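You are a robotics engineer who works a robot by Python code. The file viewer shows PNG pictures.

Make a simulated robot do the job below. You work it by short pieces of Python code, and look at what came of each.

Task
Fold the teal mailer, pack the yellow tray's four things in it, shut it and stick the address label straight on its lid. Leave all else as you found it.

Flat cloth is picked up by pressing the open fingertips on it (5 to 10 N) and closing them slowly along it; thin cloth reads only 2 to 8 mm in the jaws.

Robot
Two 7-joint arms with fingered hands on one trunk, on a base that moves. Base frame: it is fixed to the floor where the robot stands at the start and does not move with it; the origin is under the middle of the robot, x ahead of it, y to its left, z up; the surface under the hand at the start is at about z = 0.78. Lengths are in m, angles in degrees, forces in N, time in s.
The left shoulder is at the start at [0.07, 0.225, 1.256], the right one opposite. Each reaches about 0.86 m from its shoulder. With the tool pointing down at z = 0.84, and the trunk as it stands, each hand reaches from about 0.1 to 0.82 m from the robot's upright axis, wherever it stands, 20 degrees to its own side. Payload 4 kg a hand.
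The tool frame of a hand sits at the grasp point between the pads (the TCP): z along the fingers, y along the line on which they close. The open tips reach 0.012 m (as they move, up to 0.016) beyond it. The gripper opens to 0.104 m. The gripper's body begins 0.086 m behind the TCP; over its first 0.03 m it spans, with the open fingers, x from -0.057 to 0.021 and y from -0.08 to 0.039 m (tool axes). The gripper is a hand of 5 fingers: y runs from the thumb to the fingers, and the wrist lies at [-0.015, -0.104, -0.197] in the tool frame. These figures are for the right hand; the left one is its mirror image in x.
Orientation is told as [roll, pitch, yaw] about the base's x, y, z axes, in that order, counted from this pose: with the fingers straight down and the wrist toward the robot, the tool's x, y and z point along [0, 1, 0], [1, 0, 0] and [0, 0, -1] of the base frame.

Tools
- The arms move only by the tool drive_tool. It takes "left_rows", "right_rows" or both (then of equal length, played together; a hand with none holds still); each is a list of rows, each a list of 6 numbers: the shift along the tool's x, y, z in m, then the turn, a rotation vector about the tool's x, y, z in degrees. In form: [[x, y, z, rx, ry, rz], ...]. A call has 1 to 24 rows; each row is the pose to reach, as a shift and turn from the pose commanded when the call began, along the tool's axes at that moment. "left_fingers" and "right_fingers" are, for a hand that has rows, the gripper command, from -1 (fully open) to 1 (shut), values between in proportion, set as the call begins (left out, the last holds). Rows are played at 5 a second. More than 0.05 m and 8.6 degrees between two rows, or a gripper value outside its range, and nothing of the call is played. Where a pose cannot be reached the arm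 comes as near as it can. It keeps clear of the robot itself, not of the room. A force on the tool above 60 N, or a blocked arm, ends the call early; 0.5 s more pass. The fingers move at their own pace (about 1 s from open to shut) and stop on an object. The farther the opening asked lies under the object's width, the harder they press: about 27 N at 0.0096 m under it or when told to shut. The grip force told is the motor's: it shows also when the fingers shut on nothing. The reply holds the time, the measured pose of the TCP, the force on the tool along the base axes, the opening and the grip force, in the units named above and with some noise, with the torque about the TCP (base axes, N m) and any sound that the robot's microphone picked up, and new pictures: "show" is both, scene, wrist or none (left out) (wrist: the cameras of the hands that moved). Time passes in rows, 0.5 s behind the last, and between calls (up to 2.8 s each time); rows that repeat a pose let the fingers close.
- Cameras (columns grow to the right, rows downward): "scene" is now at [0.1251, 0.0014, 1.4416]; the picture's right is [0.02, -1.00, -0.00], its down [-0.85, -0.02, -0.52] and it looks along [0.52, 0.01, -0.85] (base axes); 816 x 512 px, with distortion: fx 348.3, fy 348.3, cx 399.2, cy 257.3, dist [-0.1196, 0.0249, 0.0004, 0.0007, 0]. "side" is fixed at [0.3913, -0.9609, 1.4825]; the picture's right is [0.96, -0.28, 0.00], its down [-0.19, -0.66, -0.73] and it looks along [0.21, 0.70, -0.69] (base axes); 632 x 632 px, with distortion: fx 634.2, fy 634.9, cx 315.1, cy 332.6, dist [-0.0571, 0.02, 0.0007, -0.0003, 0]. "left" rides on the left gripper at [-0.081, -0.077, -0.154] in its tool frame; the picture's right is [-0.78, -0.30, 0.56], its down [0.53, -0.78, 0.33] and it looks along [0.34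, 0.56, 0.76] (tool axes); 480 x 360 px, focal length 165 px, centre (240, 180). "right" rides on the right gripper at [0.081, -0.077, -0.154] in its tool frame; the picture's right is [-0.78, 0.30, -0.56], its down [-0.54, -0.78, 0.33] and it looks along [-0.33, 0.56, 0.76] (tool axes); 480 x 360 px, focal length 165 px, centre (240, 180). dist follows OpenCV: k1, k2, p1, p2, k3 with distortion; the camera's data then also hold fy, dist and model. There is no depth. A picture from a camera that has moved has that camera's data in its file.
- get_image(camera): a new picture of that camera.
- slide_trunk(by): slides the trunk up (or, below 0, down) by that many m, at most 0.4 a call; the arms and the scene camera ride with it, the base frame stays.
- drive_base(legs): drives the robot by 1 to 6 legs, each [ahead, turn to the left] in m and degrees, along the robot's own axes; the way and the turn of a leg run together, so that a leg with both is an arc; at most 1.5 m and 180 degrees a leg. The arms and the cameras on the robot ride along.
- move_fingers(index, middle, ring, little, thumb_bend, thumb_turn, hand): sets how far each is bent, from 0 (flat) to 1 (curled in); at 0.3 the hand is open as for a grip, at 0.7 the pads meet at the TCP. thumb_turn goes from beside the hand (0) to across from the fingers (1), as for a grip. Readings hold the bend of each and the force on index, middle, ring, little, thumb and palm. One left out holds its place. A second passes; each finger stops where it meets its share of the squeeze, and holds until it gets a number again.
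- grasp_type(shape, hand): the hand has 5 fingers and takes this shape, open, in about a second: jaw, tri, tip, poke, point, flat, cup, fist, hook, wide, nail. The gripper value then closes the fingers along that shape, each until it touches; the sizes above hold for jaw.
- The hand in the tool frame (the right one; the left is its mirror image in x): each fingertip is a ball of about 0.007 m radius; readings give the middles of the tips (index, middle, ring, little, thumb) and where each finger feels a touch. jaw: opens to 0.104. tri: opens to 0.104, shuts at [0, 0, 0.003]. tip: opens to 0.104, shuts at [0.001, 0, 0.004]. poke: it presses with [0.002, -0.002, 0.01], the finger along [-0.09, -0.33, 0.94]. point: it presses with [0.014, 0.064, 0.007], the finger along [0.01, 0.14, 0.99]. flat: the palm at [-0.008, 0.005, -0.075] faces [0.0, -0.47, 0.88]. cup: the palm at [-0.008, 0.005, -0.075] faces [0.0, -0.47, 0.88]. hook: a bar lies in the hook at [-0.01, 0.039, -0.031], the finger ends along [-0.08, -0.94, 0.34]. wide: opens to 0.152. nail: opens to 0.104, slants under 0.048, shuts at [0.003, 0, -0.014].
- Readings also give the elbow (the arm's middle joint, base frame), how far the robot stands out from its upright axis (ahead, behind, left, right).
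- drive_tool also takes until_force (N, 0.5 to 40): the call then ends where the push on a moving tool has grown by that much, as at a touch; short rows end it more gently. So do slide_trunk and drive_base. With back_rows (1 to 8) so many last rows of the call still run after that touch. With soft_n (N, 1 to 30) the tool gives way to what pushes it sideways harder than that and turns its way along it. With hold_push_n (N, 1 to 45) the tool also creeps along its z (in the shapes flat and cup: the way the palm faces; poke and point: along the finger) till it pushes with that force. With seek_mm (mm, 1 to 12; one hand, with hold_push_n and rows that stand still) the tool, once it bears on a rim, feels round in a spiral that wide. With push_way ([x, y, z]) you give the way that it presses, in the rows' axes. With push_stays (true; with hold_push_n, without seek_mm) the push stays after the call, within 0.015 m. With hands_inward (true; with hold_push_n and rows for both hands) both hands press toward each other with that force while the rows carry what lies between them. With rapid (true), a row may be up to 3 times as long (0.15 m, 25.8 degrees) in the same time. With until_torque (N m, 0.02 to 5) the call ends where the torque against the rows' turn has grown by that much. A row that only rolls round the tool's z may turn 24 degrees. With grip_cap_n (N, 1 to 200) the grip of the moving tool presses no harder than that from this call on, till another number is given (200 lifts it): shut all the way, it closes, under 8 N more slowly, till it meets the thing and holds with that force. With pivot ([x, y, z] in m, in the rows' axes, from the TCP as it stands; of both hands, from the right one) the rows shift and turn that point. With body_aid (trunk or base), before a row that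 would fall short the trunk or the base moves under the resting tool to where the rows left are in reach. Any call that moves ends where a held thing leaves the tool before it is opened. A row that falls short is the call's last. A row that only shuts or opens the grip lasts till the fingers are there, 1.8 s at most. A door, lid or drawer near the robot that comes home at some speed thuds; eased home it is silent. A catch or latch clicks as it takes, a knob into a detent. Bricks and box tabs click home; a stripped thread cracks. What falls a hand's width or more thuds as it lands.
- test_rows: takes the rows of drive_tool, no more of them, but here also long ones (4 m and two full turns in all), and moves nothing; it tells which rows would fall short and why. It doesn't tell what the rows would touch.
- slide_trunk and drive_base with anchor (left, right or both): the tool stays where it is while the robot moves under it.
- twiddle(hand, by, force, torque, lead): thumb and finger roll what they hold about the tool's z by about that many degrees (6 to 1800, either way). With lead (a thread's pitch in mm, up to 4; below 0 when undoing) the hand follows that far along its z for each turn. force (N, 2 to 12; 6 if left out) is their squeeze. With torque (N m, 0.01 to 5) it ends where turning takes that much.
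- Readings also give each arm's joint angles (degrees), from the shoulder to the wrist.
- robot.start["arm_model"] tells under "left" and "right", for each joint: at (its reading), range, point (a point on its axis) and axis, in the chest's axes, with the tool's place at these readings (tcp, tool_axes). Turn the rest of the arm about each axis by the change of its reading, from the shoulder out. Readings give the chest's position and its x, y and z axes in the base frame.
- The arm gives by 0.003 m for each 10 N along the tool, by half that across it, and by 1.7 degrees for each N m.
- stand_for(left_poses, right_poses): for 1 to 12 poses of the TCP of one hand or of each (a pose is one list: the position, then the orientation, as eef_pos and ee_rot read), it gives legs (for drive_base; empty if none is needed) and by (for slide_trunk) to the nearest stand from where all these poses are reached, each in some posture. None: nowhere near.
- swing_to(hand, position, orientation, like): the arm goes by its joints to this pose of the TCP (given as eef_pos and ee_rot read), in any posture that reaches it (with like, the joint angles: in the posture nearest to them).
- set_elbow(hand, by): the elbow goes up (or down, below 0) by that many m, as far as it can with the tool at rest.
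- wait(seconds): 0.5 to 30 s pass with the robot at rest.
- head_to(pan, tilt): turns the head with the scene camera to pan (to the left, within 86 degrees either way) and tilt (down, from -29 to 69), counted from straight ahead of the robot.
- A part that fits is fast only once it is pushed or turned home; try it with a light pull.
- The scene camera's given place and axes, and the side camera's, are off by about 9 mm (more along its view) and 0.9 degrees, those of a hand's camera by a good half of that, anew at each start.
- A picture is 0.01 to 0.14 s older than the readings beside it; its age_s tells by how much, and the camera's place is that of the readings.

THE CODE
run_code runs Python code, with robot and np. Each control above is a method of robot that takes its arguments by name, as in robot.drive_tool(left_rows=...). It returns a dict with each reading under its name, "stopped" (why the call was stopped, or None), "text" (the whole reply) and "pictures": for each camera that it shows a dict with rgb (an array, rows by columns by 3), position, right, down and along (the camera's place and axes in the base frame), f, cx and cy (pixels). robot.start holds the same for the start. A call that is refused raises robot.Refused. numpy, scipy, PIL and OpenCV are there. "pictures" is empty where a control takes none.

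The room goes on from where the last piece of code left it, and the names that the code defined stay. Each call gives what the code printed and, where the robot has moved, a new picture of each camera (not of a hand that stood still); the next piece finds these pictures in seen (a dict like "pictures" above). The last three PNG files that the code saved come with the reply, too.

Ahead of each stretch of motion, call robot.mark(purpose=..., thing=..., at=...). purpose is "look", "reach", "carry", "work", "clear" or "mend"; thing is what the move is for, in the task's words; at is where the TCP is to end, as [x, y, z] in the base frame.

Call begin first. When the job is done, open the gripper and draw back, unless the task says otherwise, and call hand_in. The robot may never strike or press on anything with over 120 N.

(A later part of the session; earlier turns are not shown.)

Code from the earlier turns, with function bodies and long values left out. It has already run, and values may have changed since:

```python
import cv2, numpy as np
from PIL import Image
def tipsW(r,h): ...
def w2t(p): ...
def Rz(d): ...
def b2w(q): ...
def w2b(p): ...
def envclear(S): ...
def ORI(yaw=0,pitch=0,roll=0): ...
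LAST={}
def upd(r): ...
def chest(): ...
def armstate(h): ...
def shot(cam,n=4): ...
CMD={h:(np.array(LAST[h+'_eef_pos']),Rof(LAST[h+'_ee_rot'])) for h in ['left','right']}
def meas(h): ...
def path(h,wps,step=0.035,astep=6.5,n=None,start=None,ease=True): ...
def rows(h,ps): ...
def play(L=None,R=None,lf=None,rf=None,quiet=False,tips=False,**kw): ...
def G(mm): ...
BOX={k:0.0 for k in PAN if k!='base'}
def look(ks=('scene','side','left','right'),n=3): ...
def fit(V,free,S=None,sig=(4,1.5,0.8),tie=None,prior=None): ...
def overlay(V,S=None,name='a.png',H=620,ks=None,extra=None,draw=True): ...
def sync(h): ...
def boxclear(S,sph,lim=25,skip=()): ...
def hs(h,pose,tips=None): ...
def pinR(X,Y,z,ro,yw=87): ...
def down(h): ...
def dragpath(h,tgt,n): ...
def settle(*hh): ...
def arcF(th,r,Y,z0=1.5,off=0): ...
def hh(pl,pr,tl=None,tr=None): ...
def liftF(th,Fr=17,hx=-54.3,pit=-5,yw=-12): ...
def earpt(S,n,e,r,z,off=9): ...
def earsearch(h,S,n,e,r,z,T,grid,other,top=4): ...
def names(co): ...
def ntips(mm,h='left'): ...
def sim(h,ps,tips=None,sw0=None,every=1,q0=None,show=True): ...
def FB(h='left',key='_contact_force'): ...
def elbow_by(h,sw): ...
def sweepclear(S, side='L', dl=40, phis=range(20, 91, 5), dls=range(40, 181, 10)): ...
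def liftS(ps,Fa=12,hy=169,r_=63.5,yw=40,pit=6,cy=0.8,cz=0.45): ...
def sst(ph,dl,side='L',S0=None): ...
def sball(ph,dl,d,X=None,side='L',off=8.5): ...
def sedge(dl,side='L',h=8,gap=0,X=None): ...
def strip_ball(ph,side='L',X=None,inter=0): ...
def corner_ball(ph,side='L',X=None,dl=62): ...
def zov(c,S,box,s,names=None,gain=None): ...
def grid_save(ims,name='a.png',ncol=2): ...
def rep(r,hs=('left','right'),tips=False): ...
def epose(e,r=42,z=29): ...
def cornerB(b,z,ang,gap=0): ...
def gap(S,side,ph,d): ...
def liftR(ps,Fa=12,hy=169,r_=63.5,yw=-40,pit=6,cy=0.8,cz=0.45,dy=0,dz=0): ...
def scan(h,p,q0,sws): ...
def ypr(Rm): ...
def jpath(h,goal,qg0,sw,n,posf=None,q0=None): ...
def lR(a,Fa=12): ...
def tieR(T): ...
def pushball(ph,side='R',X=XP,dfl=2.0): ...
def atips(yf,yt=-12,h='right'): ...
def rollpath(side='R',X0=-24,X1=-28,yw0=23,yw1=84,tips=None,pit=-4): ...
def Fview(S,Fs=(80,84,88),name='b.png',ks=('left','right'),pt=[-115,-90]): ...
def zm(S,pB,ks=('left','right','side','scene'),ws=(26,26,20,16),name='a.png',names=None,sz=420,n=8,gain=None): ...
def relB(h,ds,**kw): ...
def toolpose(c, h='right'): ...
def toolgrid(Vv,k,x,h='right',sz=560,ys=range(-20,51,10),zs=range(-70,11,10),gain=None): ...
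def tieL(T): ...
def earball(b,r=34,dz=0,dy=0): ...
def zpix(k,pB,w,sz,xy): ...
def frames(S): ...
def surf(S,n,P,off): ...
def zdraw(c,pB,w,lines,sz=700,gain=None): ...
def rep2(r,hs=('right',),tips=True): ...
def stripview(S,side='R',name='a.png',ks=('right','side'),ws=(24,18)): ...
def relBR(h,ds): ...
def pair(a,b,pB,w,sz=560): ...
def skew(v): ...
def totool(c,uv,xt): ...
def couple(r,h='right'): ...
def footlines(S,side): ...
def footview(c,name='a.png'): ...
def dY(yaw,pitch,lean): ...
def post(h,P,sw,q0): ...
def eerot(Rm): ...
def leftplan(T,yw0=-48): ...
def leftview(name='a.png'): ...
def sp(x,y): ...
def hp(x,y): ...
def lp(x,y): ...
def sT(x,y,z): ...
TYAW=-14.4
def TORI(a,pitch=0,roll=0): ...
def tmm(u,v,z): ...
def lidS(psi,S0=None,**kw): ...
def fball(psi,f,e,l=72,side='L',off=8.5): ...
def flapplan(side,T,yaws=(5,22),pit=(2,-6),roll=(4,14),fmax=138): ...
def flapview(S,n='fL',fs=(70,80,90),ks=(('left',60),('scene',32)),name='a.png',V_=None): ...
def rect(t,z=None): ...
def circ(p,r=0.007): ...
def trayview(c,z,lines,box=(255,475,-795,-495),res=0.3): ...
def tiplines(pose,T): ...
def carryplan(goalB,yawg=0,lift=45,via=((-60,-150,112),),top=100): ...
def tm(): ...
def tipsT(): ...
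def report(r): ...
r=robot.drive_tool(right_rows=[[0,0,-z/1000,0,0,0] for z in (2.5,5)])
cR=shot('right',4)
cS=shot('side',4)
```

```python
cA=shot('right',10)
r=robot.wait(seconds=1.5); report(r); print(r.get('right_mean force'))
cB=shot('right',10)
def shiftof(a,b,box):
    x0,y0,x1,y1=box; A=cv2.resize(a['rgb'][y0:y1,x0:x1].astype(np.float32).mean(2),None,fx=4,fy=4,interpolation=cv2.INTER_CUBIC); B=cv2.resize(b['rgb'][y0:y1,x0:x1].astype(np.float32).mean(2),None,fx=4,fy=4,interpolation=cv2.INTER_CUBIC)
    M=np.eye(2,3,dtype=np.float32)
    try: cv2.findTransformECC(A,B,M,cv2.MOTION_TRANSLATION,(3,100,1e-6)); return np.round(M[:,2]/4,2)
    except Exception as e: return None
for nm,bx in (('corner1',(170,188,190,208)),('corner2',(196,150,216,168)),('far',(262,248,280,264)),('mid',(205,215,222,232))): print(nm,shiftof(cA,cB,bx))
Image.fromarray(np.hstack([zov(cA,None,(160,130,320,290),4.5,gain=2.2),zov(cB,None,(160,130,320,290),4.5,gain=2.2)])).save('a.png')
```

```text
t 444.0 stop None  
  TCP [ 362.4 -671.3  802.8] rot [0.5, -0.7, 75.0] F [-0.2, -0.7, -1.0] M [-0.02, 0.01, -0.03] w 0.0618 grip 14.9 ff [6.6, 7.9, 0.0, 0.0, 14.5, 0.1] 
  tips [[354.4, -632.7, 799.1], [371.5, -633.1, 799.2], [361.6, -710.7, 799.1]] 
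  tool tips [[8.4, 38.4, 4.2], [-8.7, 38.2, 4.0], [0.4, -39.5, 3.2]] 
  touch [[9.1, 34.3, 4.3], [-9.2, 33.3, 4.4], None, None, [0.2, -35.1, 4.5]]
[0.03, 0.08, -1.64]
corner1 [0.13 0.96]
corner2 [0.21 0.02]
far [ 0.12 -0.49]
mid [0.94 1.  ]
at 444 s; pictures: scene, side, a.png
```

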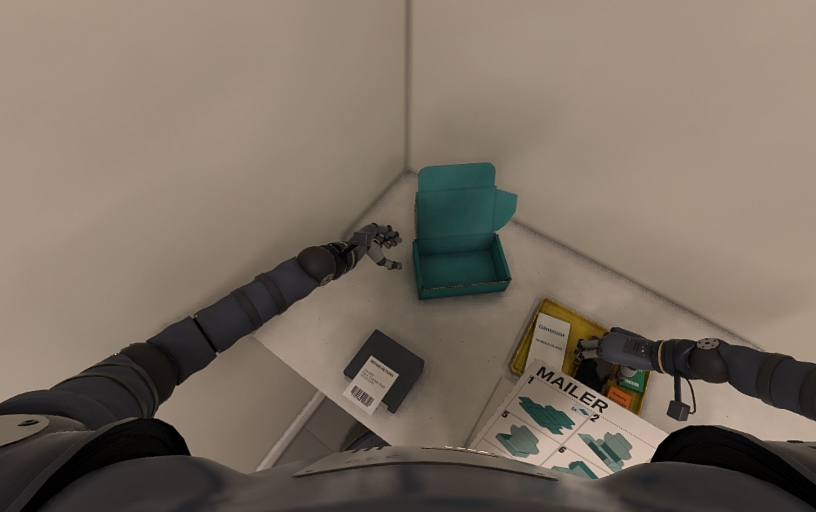

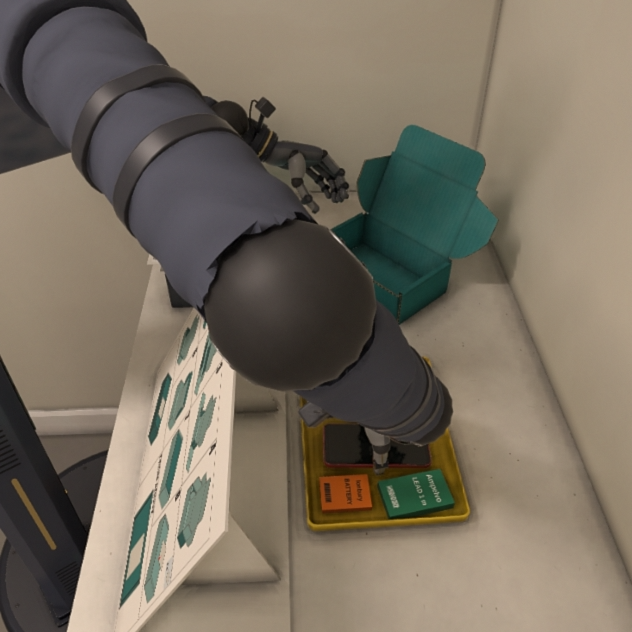

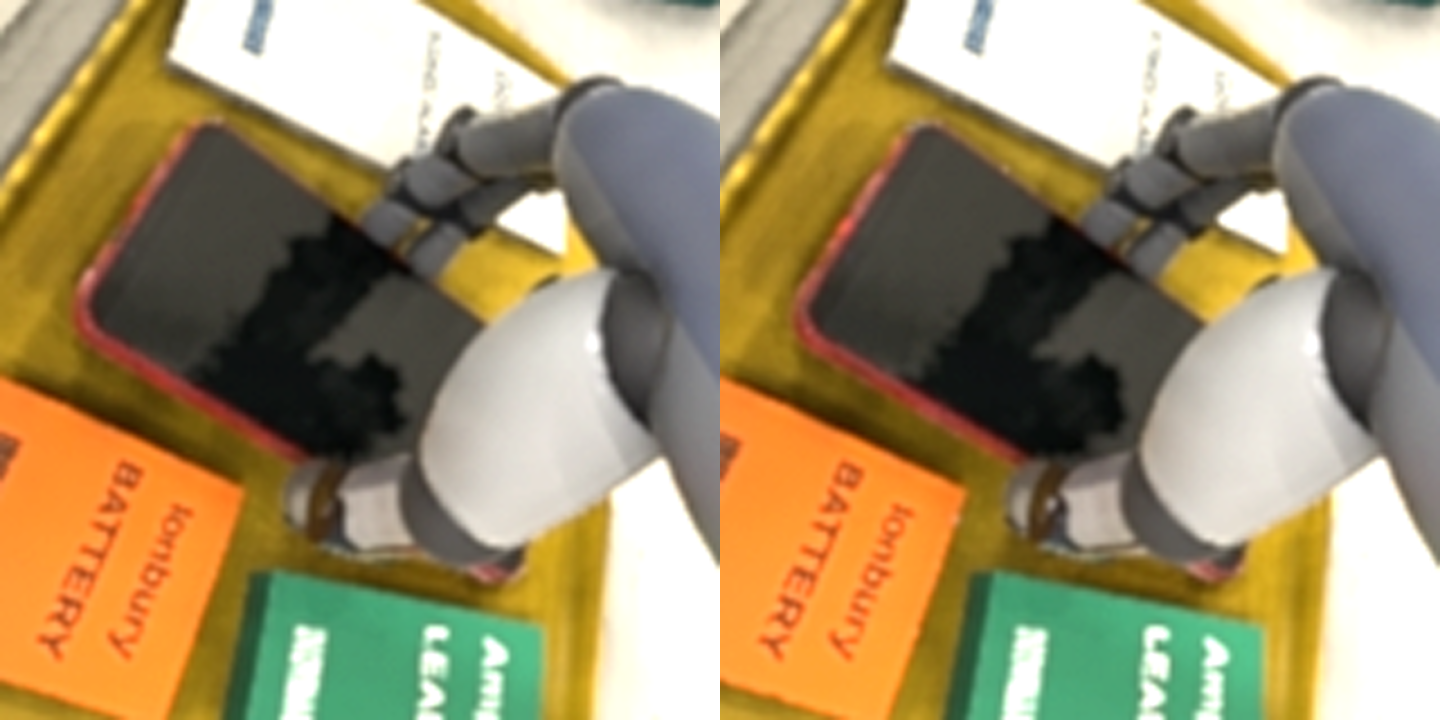

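```python
def relT(ds,h='right'):
    Q=meas(h)[1]; M=Q.T@Rz(TYAW)
    return [list(map(float,np.r_[M@np.array(d[:3],float)/1000, np.array(d[3:] if len(d)>3 else (0,0,0),float)])) for d in ds]
robot.mark(purpose='mend',thing='phone',at=list(map(float,tmm(412,-656,802))))
r=robot.drive_tool(right_rows=relT([(6,3,5,0,-2,0),(26,10,8,0,-4.5,0),(45,14,7,0,-5.6,0),(50,15,3,0,-6,0),(50,15,-1,0,-6,0)])); report(r)
cR=shot('right',6); cS=shot('side',6)
Image.fromarray(np.hstack([zov(cR,None,(160,130,320,290),4.5,gain=2.2),zov(cS,None,(320,380,480,540),4.5,gain=1.6)])).save('a.png')
```

```text
t 445.2 stop None  
  TCP [ 412.4 -655.3  802.3] rot [-5.5, -0.5, 75.1] F [0.2, 0.5, 1.3] M [0.0, -0.02, -0.02] w 0.0618 grip 15.0 ff [6.6, 8.1, 0.0, 0.0, 14.7, 0.1] 
  tips [[404.8, -616.8, 797.6], [421.8, -617.2, 799.5], [412.0, -694.8, 798.7]] 
  tool tips [[8.4, 38.4, 4.2], [-8.7, 38.2, 4.0], [0.4, -39.5, 3.2]] 
  touch [[9.1, 34.2, 4.4], [-8.9, 32.6, 3.5], None, None, [0.1, -35.8, 3.7]]
at 445 s; pictures: scene, right, side, a.png
```

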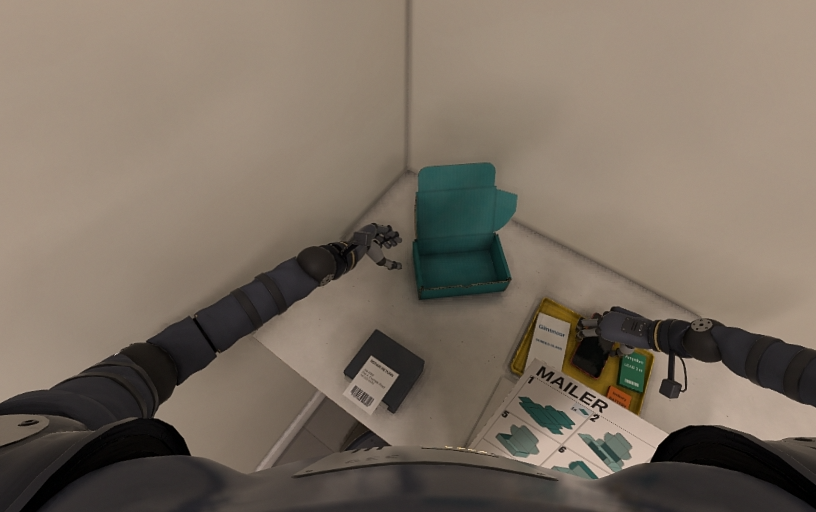

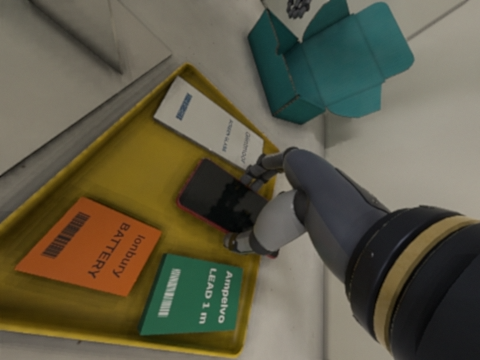

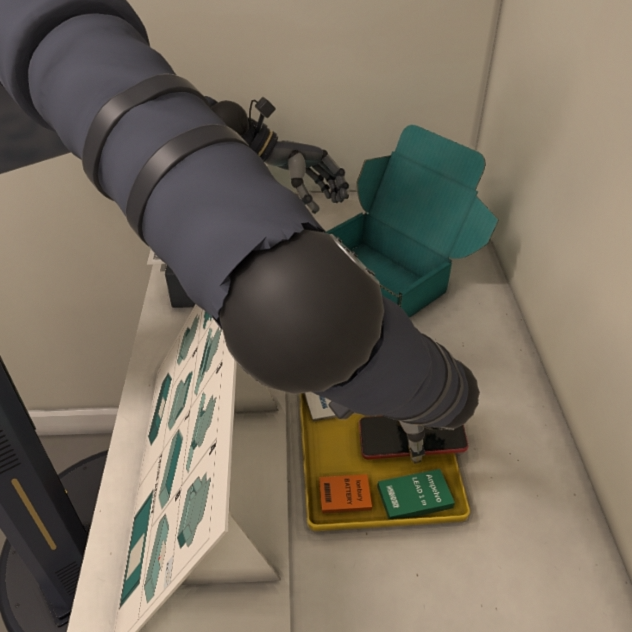

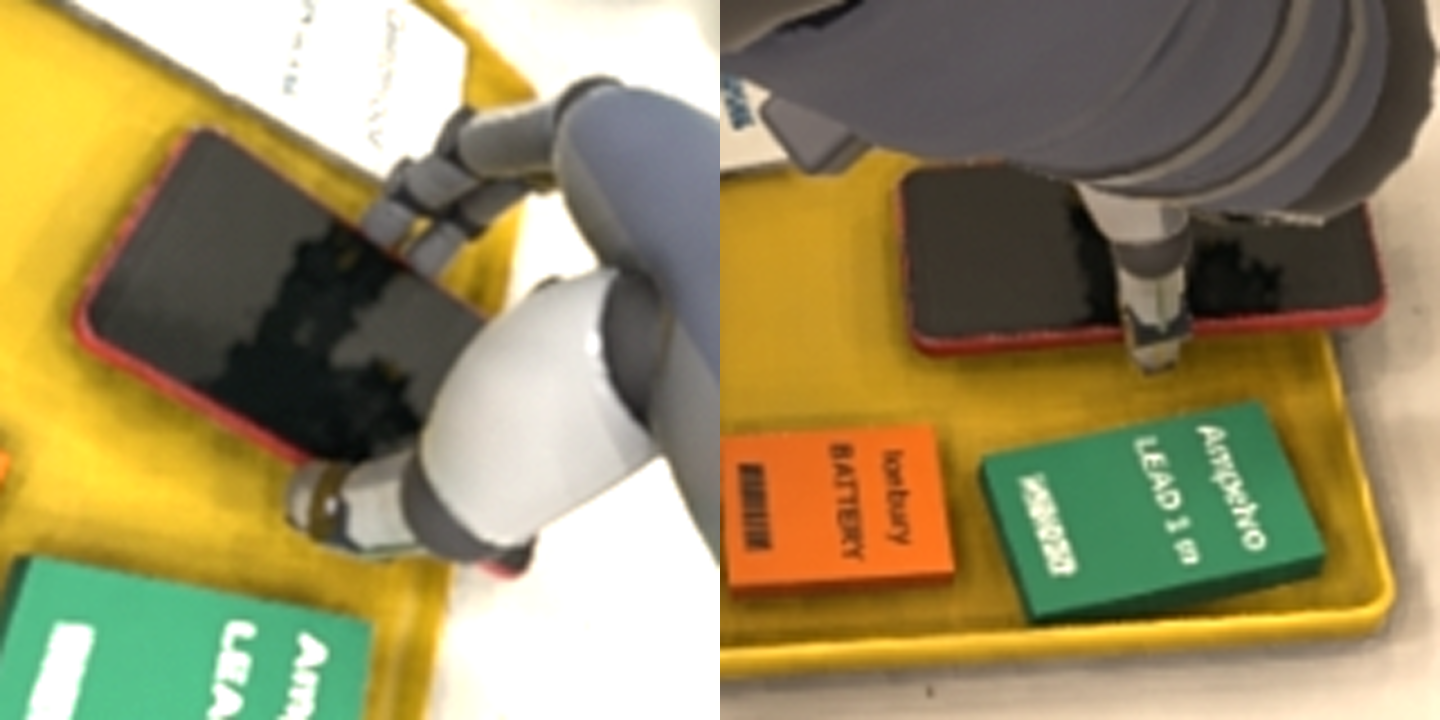

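```python
r=robot.drive_tool(right_rows=[[0,0,z/1000,0,0,0] for z in (0,0,3,5.5)],right_fingers=G(71),grip_cap_n=24); report(r)
if not r['stopped']:
    r=robot.drive_tool(right_rows=[[0,0,0,0,0,0]],right_fingers=1.0); report(r)
cR=shot('right',6); cS=shot('side',6)
Image.fromarray(np.hstack([zov(cR,None,(160,130,320,290),4.5,gain=2.2),zov(cS,None,(320,380,480,540),4.5,gain=1.6)])).save('a.png')
```

```text
t 446.9 stop None  
  TCP [ 412.  -655.8  796. ] rot [-5.4, -0.5, 75.1] F [0.5, -0.5, -0.1] M [0.01, -0.03, 0.01] w 0.0722 grip 0.1 ff [0.0, 0.0, 0.1, 0.0, 0.0, 0.1] 
  tips [[403.7, -613.3, 791.6], [422.3, -614.2, 792.6], [411.4, -699.6, 792.1]] 
  tool tips [[9.1, 42.4, 3.9], [-9.5, 41.7, 4.7], [0.6, -43.8, 3.5]] 
  touch []
t 448.0 stop None  
  TCP [ 412.4 -656.   795.8] rot [-5.5, -0.5, 75.0] F [0.9, 0.2, -0.3] M [-0.01, 0.0, -0.04] w 0.061 grip 24.3 ff [12.6, 11.3, 0.0, 0.0, 23.3, 0.1] 
  tips [[404.6, -618.9, 791.2], [421.2, -619.1, 793.4], [412.7, -695.8, 792.5]] 
  tool tips [[8.6, 36.9, 4.1], [-8.1, 36.9, 3.5], [-0.4, -39.9, 3.0]] 
  touch [[9.6, 33.2, 3.8], [-8.0, 32.9, 3.2], None, None, [0.5, -35.0, 3.1]]
at 448 s; pictures: scene, right, side, a.png
```

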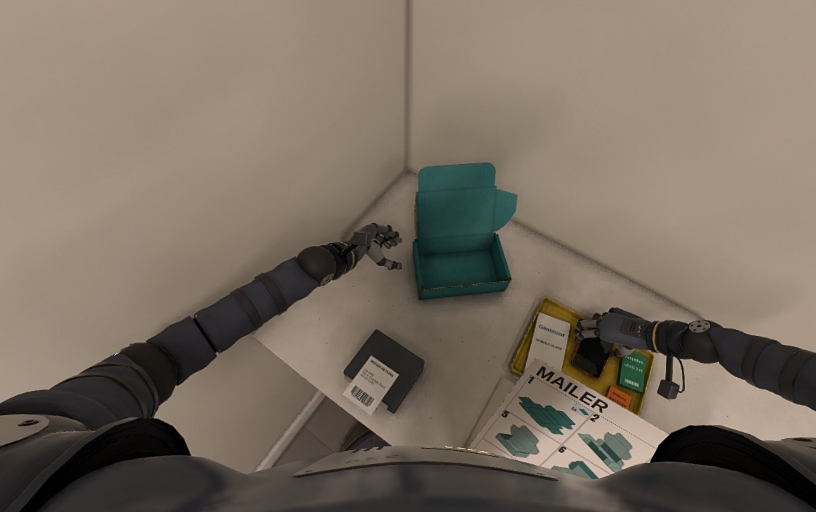

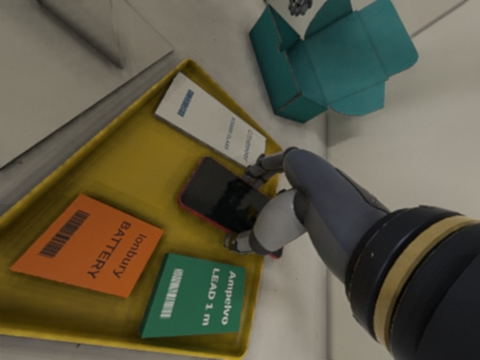

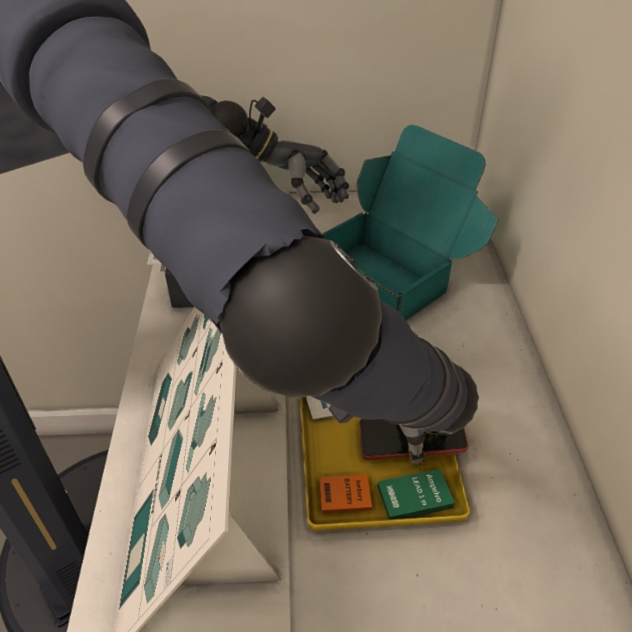

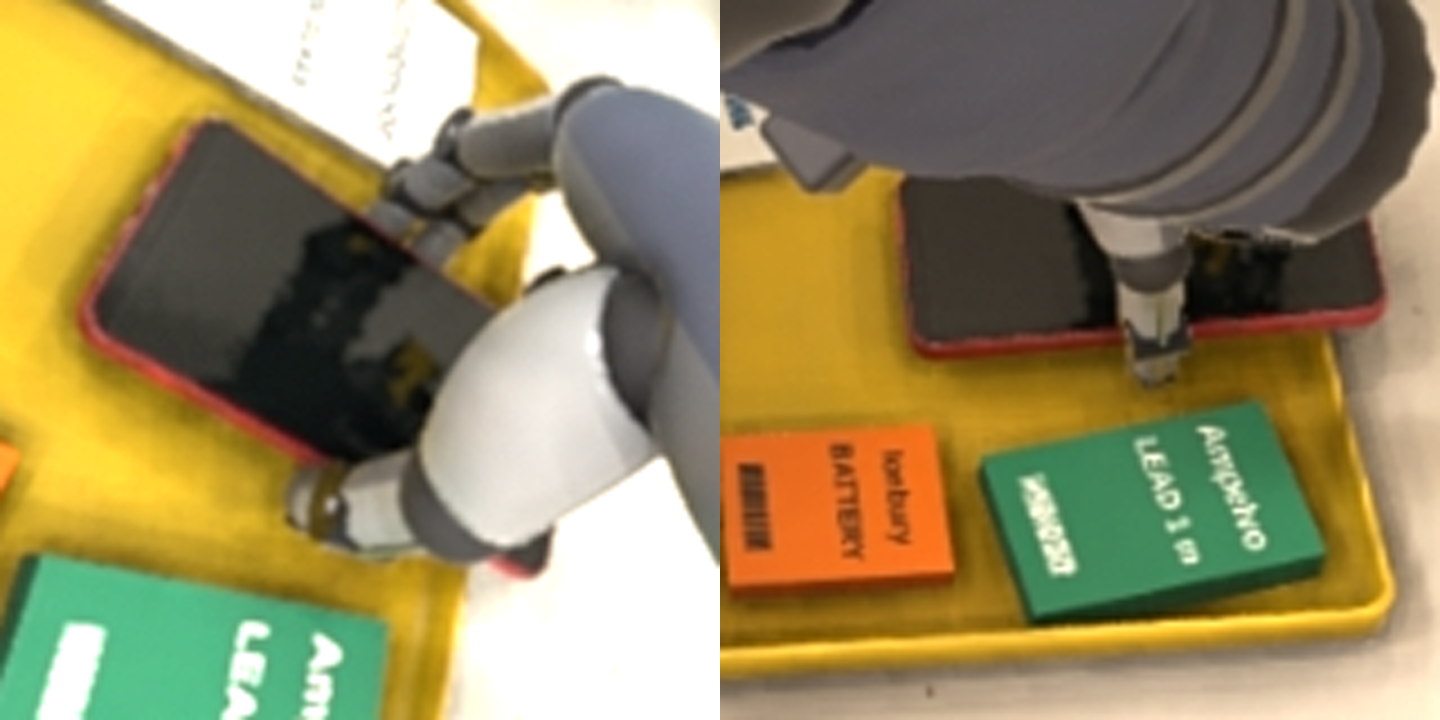

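```python
sync('right'); p0,Ra=CMD['right']; y0=ypr(Ra)[0]; print(w2b(p0),y0)
P=[(p0+[0,0,z],Ra) for z in (0.004,0.014)]
wp=[(p0+[0,0,0.045],ORI(y0-1,-0.5,-3)),(b2w((-135,-200,106)),ORI(y0*0.72,-0.5,0)),(b2w((-50,-90,110)),ORI(y0*0.28,-0.5)),(b2w((-8,-4,99)),ORI(0,-0.5)),(b2w((-6,0,84)),ORI(0,-0.5))]
P+=path('right',wp,step=0.038,astep=5.5,start=P[-1])
o=sim('right',P,every=3); print(len(P))
robot.mark(purpose='carry',thing='phone',at=list(map(float,b2w((-6,0,15)))))
r=play(R=P); report(r)
V=look()
S=fit(V,['x','y','yaw','lid'],BOX); overlay(V,S)
```

```text
[-227.54277841 -273.32798921   15.8       ] 49.1
   0 [-228. -273.   20.] e0.000 q [10, 74, -61, 86, 139, -21, -104] sw121 arm ('board', 102) hand ('board', 112)
   3 [-224. -271.   71.] e0.000 q [16, 81, -64, 95, 135, -21, -91] sw122 arm ('board', 132) hand ('board', 93)
   6 [-149. -213.  104.] e0.000 q [36, 76, -76, 101, 92, -20, -34] sw108 arm ('board', 153) hand ('board', 104)
   9 [ -81. -139.  109.] e0.000 q [38, 62, -71, 103, 45, -32, 23] sw91 arm ('board', 138) hand ('board', 96)
   12 [-33. -55. 109.] e0.000 q [36, 45, -65, 101, 25, -52, 46] sw71 arm ('board', 97) hand ('board', 129)
   15 [-6.  0. 84.] e0.000 q [35, 31, -65, 93, 14, -60, 56] sw61 arm ('board', 64) hand ('board', 139)
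16
t 451.8 stopped None
  right B [-6.1 -0.6 83.2] rot [0.1, -0.6, 25.6] FB [-0.27 -0.09 -1.7 ] w 0.0575 ff [12.1, 11.1, 0.1, 0.0, 23.6, 0.1] q [33.6, 30.9, -62.7, 92.7, 13.6, -59.9, 55.1] sw 59 ('board', 56)
    touch [[0.0092, 0.033, 0.0039], [-0.0099, 0.0331, 0.004], None, None, [-0.0003, -0.035, 0.0028]]
t 451.8 stop None  
  TCP [ 404.8 -304.7  863.2] rot [0.1, -0.6, 25.6] F [-0.2, -0.2, -1.7] M [0.0, -0.04, 0.01] w 0.0575 grip 23.4 ff [12.1, 11.1, 0.1, 0.0, 23.6, 0.1] 
  tips [[427.6, -274.4, 859.5], [439.0, -287.5, 859.6], [375.4, -328.7, 859.5]] 
  tool tips [[8.6, 36.9, 4.1], [-8.8, 37.2, 4.0], [0.5, -38.0, 3.3]] 
  touch [[9.2, 33.0, 3.9], [-9.9, 33.1, 4.0], None, None, [-0.3, -35.0, 2.8]]
fit {'x': 747.1, 'y': -141.6, 'yaw': 25.7, 'lid': -24.2} sd [0.2 0.1 0.1 0.1] rms 0.072
at 452 s; pictures: scene, right, side, a.png
```

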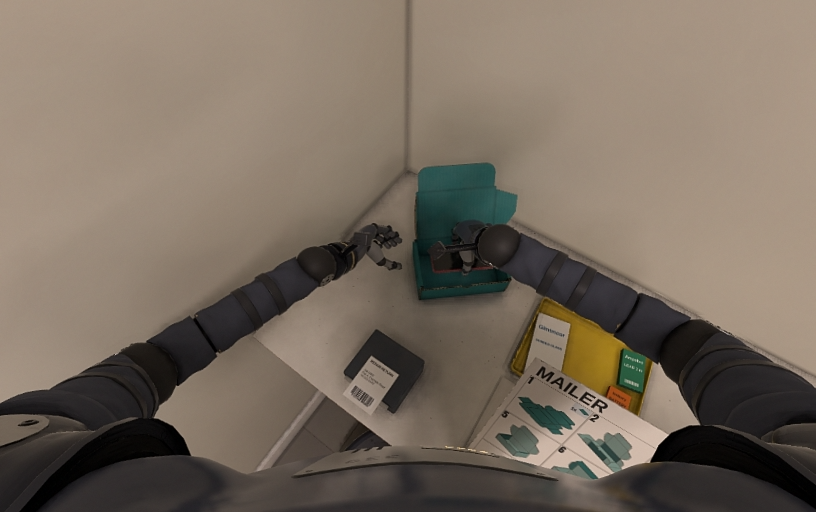

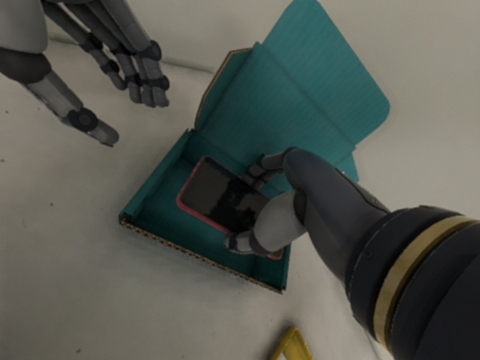

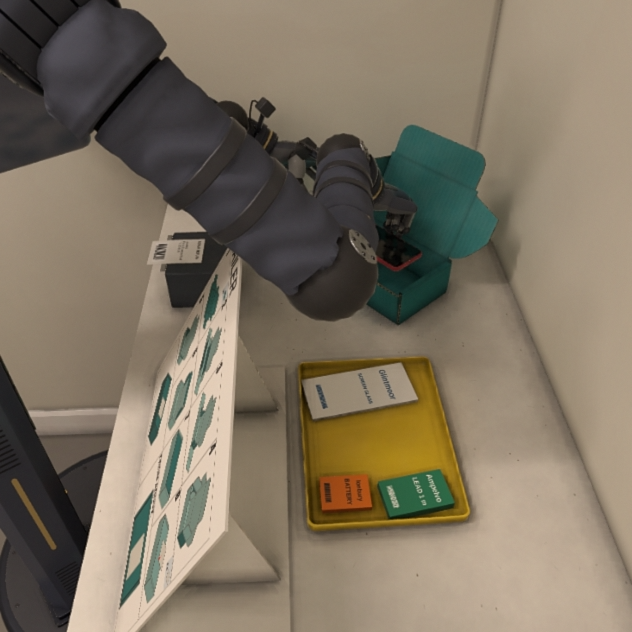

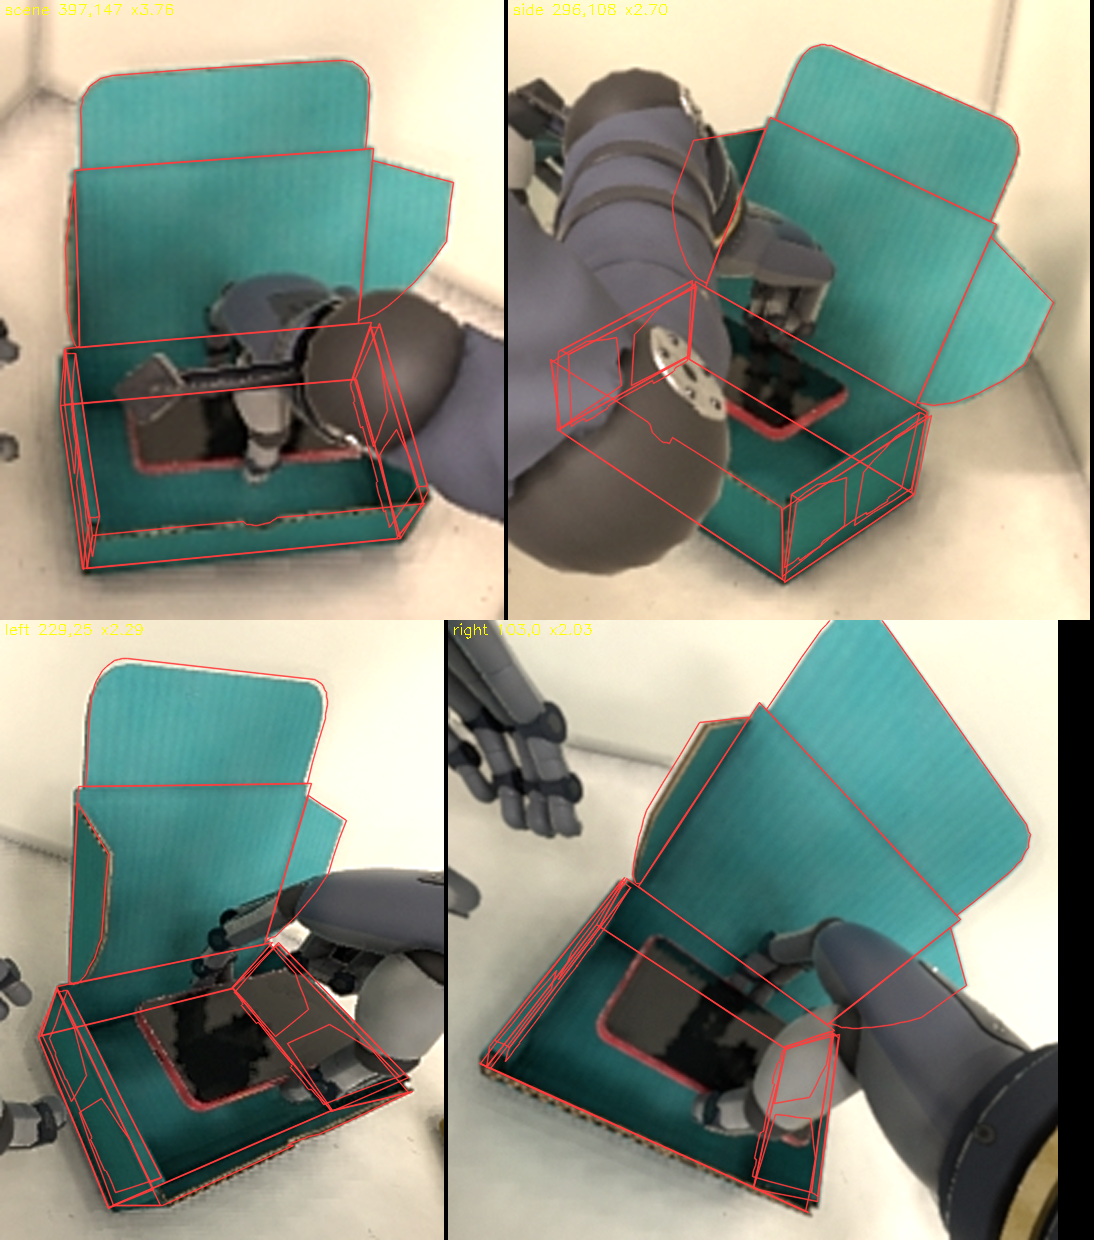

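```python
sync('right')
P=path('right',[(b2w((-5,0,50)),ORI(0,-0.5)),(b2w((-5,0,19)),ORI(0,-0.5))],step=0.02)
o=sim('right',P+[(b2w((-5,0,14)),ORI(0,-0.5))])
print(LAST['right_elbow'], np.round(w2t(LAST['right_elbow'])*1000))
for z in (50,30,14): print(z,boxclear(BOX,hs('right',(b2w((-5,0,z)),ORI(0))),25),boxclear(BOX,hs('right',(b2w((-5,0,z)),ORI(0)),np.array(LAST['right_fingertips'])+np.array([[0,5,0],[0,5,0],[0,0,0],[0,0,0],[0,-5,0]])/1000),25))
```

```text
0 [-5. -0. 69.] e0.000 q [33, 30, -63, 90, 13, -58, 55] sw59 arm ('board', 51) hand ('board', 138)
   1 [-5. -0. 51.] e0.000 q [32, 29, -64, 87, 12, -55, 55] sw58 arm ('board', 45) hand ('board', 140)
   2 [-5.  0. 33.] e0.000 q [32, 28, -64, 84, 10, -53, 56] sw58 arm ('board', 38) hand ('board', 142)
   3 [-5.  0. 19.] e0.000 q [31, 27, -64, 81, 9, -50, 56] sw58 arm ('board', 33) hand ('disp', 144)
   4 [-5.  0. 14.] e0.000 q [31, 26, -64, 80, 9, -50, 56] sw58 arm ('board', 31) hand ('disp', 140)
[0.5383, -0.4923, 1.1027] [ 295. -692. 1103.]
50 {'F': (15, 'thtip'), 'B': (13, 'mid'), 'lid': (13, 'mid')} {'F': (10, 'thtip'), 'B': (11, 'mid'), 'lid': (11, 'mid')}
30 {'base': (16, 'thtip'), 'F': (13, 'thtip'), 'B': (6, 'mid'), 'lid': (6, 'mid')} {'base': (16, 'thtip'), 'F': (8, 'thtip'), 'B': (4, 'mid'), 'lid': (4, 'mid')}
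14 {'base': (0, 'thtip'), 'F': (11, 'thtip'), 'B': (6, 'mid'), 'lid': (12, 'mid')} {'base': (0, 'thtip'), 'F': (6, 'thtip'), 'B': (4, 'mid'), 'lid': (11, 'mid')}
at 452 s; pictures: none, as the robot has not moved
```

```python
def repB(r,h='right'):
    upd(r); sw,cl=armstate(h); print('t',r['time'],'stop',r['stopped'],r.get('heard',''),[l for l in r['text'].split('\n') if 'leant' in l],'\n  TCP B',np.round(w2b(LAST[h+'_eef_pos']),1),'ypr',ypr(meas(h)[1]),'F',FB(h),'w',LAST[h+'_grip_width'],'grip',LAST[h+'_finger_force'],'ff',LAST[h+'_finger forces'],'sw %.0f'%sw,min(cl.items(),key=lambda a:a[1]),'\n  tips B',np.round(w2b(tipsW(LAST,h)),1)[[0,1,4]].tolist(),'\n  touch',[None if t is None else np.round(np.array(t)*1000,1).tolist() for t in (r.get(h+'_touch') or [])])
P=path('right',[(b2w((-6,0,50)),ORI(0,-0.5)),(b2w((-6,0,19)),ORI(0,-0.5))],step=0.018)
r=play(R=P,quiet=True); repB(r)
if not r['stopped'] and abs(FB('right')[2]+1.6)<1.5:
    r=robot.drive_tool(right_rows=[[0,0,0.002*i,0,0,0] for i in range(1,6)],until_force=2.0); repB(r)
```

```text
t 453.3 stop None  [] 
  TCP B [-6.9 -0.5 20.3] ypr [ 0.3 -0.6  0.1] F [-0.75 -0.63 -1.6 ] w 0.0575 grip 24.7 ff [12.2, 11.4, 0.0, 0.0, 23.4, 0.0] sw 58 ('board', 30) 
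  tips B [[29.9, 8.3, 16.6], [30.3, -9.1, 16.7], [-44.9, -0.2, 16.6]] 
  touch [[8.5, 32.7, 4.3], [-9.9, 33.2, 3.9], None, None, [0.7, -34.7, 2.8]]
t 454.7 stop stopped in row 5 (right hand): the force on the tool changed by as much as was asked; the commanded pose now lies on the row's line, as far along as the tool got  [] 
  TCP B [-5.8  0.6 15. ] ypr [ 0.3 -0.6  0.1] F [-0.89 -0.01 -2.6 ] w 0.0575 grip 23.8 ff [12.6, 10.7, 0.0, 0.0, 23.2, 0.0] sw 58 ('board', 28) 
  tips B [[31.1, 9.4, 11.3], [31.4, -8.0, 11.4], [-45.6, 1.4, 12.1]] 
  touch [[9.4, 32.9, 3.0], [-8.2, 32.9, 4.3], None, None, [1.3, -35.5, 3.1]]
at 455 s; pictures: scene, right, side
```

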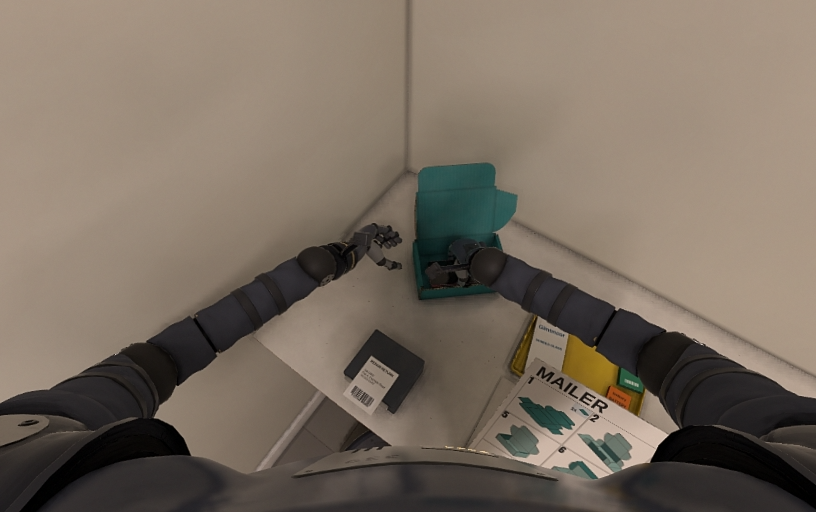

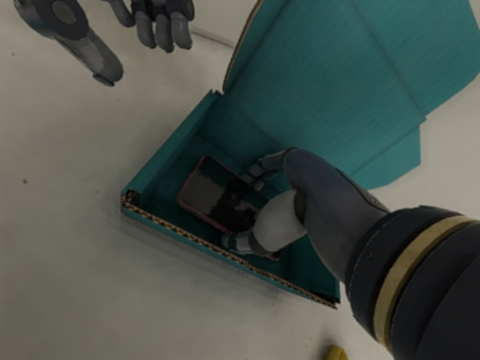

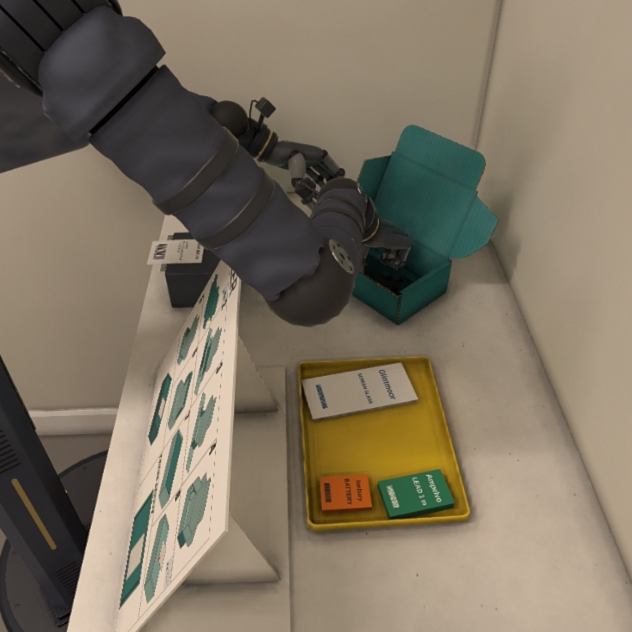

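```python
r=robot.drive_tool(right_rows=[[0,0,0,0,0,0]],right_fingers=G(69)); repB(r)
sync('right'); p0,Ra=CMD['right']; b0=w2b(p0)
BH=(tmm(315,-738.5,822),TORI(92.3,-0.5))
wp=[(b2w(b0+(0,0,40)),Ra),(b2w(b0+(-2,-3,78)),Ra),(b2w((-50,-90,112)),ORI(14)),(b2w((-150,-205,106)),ORI(36)),(tmm(335,-700,868),TORI(91)),BH]
P=path('right',wp,step=0.042,astep=6)
o=sim('right',P,every=2); print(len(P))
o=sim('right',[(tmm(315,-738.5,795),BH[1])],q0=o[-1][1])
cR=shot('right',4); Image.fromarray(zov(cR,None,(110,80,350,320),3.5,gain=3.2)).save('a.png')
```

```text
t 455.8 stop None  [] 
  TCP B [-5.8 -0.  15.3] ypr [ 0.3 -0.7  0.1] F [0.89 0.46 0.4 ] w 0.0717 grip 0.0 ff [0.0, 0.1, 0.0, 0.1, 0.0, 0.1] sw 58 ('board', 27) 
  tips B [[35.5, 7.2, 12.0], [36.6, -8.8, 12.6], [-50.2, 0.3, 12.1]] 
  touch []
   0 [-6. -0. 42.] e0.000 q [31, 28, -63, 86, 11, -54, 55] sw58 arm ('board', 38) hand ('board', 139)
   2 [-8. -4. 95.] e0.000 q [34, 32, -62, 95, 15, -61, 53] sw59 arm ('board', 60) hand ('board', 137)
   4 [-37. -62. 110.] e0.000 q [34, 46, -62, 102, 27, -52, 42] sw71 arm ('board', 94) hand ('board', 131)
   6 [ -75. -130.  111.] e0.000 q [34, 60, -65, 103, 43, -37, 24] sw86 arm ('board', 130) hand ('board', 98)
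   8 [-131. -189.  108.] e0.000 q [37, 72, -75, 103, 71, -23, -9] sw103 arm ('board', 149) hand ('board', 98)
   10 [-194. -227.  103.] e0.000 q [33, 81, -77, 103, 106, -18, -51] sw116 arm ('board', 145) hand ('board', 83)
   12 [-268. -245.   97.] e0.000 q [21, 89, -75, 106, 140, -16, -92] sw130 arm ('board', 120) hand ('board', 46)
   14 [-321. -259.   85.] e0.005 q [21, 92, -84, 104, 164, -19, -124] sw141 arm ('board', 98) hand ('board', 22)
   16 [-355. -273.   42.] e0.021 q [-42, 85, -23, 96, 164, -24, -134] sw144 arm ('board', 69) hand ('board', 29)
17
   0 [-355. -273.   15.] e0.000 q [-34, 77, -27, 91, 154, -26, -125] sw137 arm ('board', 53) hand ('board', 43)
at 456 s; pictures: scene, right, side, a.png
```

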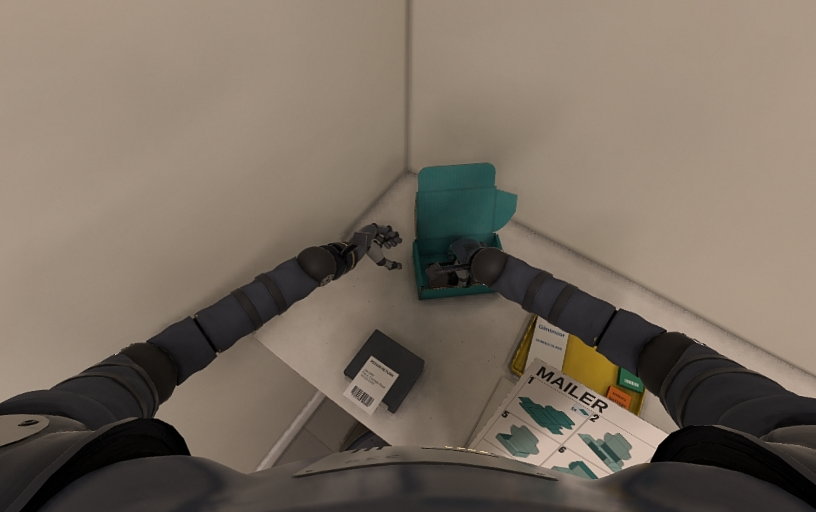

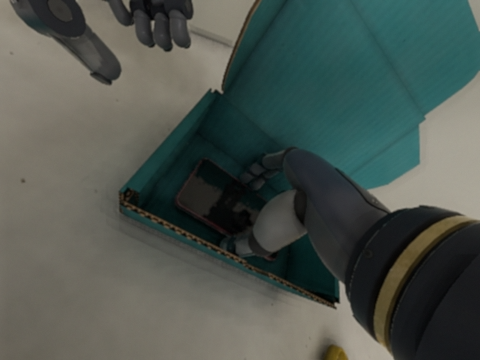

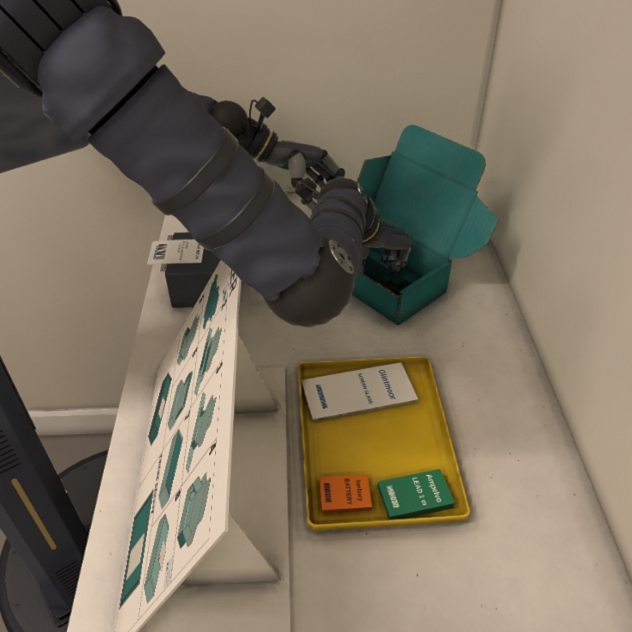

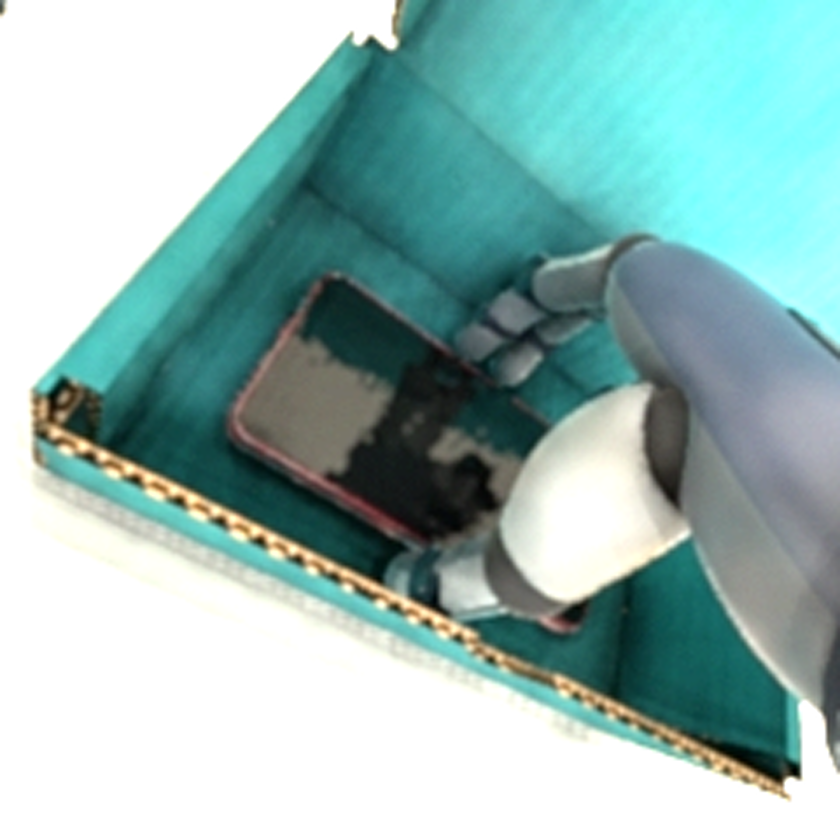

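```python
cp_,Rc_=chest()
for nm,Pz in (('bat',(tmm(315,-738.5,795),TORI(92.3,-0.5))),('batH',(tmm(318,-736,825),TORI(92.3,-0.5))),('lead',(tmm(416,-743,797),TORI(100.8,-0.5))),('pack',(tmm(326,-575,794),TORI(101)))):
    print(nm,{k:int(v*1000) for k,v in envclear(hs('right',Pz,LAST['right_fingertips'])).items()})
    for sw in (100,110,120,125,130,135,140):
        q,e,s,a=post('right',Pz,sw,[10,76,-65,91,140,-19,-107]); print('   ',sw,np.round(q).astype(int).tolist(),'e%.3f'%e,int(s),min(a.items(),key=lambda x:x[1]))
wp=[(b2w(b0+(0,0,40)),Ra),(b2w(b0+(-2,-3,78)),Ra),(b2w((-50,-90,112)),ORI(14)),(b2w((-150,-205,100)),ORI(36)),(tmm(345,-690,845),TORI(91)),(tmm(316,-738.5,816),BH[1])]
P=path('right',wp,step=0.042,astep=6)
print(robot.test_rows(right_rows=rows('right',P+[(tmm(315,-738.5,795),BH[1])]))['text'])
```

```text
bat {'wall': 673, 'back': 257, 'board': 43, 'disp': 346}
    100 [-44, 52, 9, 91, 104, -48, -96] e0.000 100 ('board', 0)
    110 [-45, 59, 3, 91, 113, -41, -100] e0.000 110 ('board', 15)
    120 [-45, 66, -5, 91, 125, -34, -106] e0.000 120 ('board', 29)
    125 [-44, 69, -9, 91, 132, -31, -110] e0.000 125 ('board', 36)
    130 [-41, 72, -15, 91, 140, -29, -115] e0.000 130 ('board', 43)
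    135 [-37, 76, -22, 91, 149, -27, -121] e0.000 135 ('board', 50)
    140 [-30, 79, -33, 91, 159, -25, -129] e0.000 140 ('board', 56)
batH {'wall': 671, 'back': 254, 'board': 31, 'disp': 345}
    100 [-49, 54, 15, 96, 104, -48, -92] e0.000 100 ('board', 18)
    110 [-51, 61, 10, 96, 112, -41, -96] e0.000 110 ('board', 33)
    120 [-54, 68, 5, 96, 124, -34, -101] e0.000 120 ('board', 47)
    125 [-54, 71, 2, 96, 130, -31, -106] e0.000 125 ('board', 54)
    130 [-54, 75, -1, 96, 138, -29, -111] e0.000 130 ('board', 59)
    135 [-53, 79, -5, 96, 147, -26, -118] e0.000 134 ('board', 64)
    140 [-50, 82, -12, 96, 158, -24, -126] e0.000 139 ('board', 69)
lead {'wall': 677, 'back': 142, 'board': 142, 'disp': 398}
    100 [-14, 62, -15, 69, 117, -57, -109] e0.000 100 ('board', 64)
    110 [-9, 67, -28, 69, 127, -52, -112] e0.000 110 ('board', 86)
    120 [0, 72, -45, 69, 139, -48, -118] e0.000 119 ('board', 105)
    125 [7, 73, -56, 69, 145, -46, -121] e0.000 124 ('board', 113)
    130 [16, 75, -69, 69, 151, -45, -124] e0.000 130 ('board', 122)
    135 [26, 75, -83, 69, 158, -44, -128] e0.000 135 ('board', 130)
    140 [37, 75, -98, 69, 164, -43, -132] e0.007 139 ('board', 138)
pack {'wall': 509, 'back': 232, 'board': 65, 'disp': 210}
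    100 [0, 63, -44, 97, 95, -31, -71] e0.000 100 ('board', 55)
    110 [14, 68, -64, 97, 104, -24, -73] e0.000 110 ('board', 75)
    120 [33, 69, -89, 97, 117, -17, -81] e0.000 120 ('board', 89)
    125 [43, 69, -102, 97, 128, -13, -89] e0.000 125 ('board', 95)
    130 [52, 68, -114, 97, 144, -11, -102] e0.000 129 ('board', 100)
    135 [60, 66, -125, 97, 164, -9, -122] e0.014 134 ('board', 103)
    140 [67, 64, -133, 97, 164, -9, -140] e0.124 138 ('board', 108)
every row is in reach
right fingertips at the last pose, as now bent (base frame): [[0.547, -0.499, 0.792], [0.564, -0.503, 0.792], [0.57, -0.553, 0.859], [0.581, -0.557, 0.864], [0.536, -0.586, 0.793]]
at 456 s; pictures: scene, side
```

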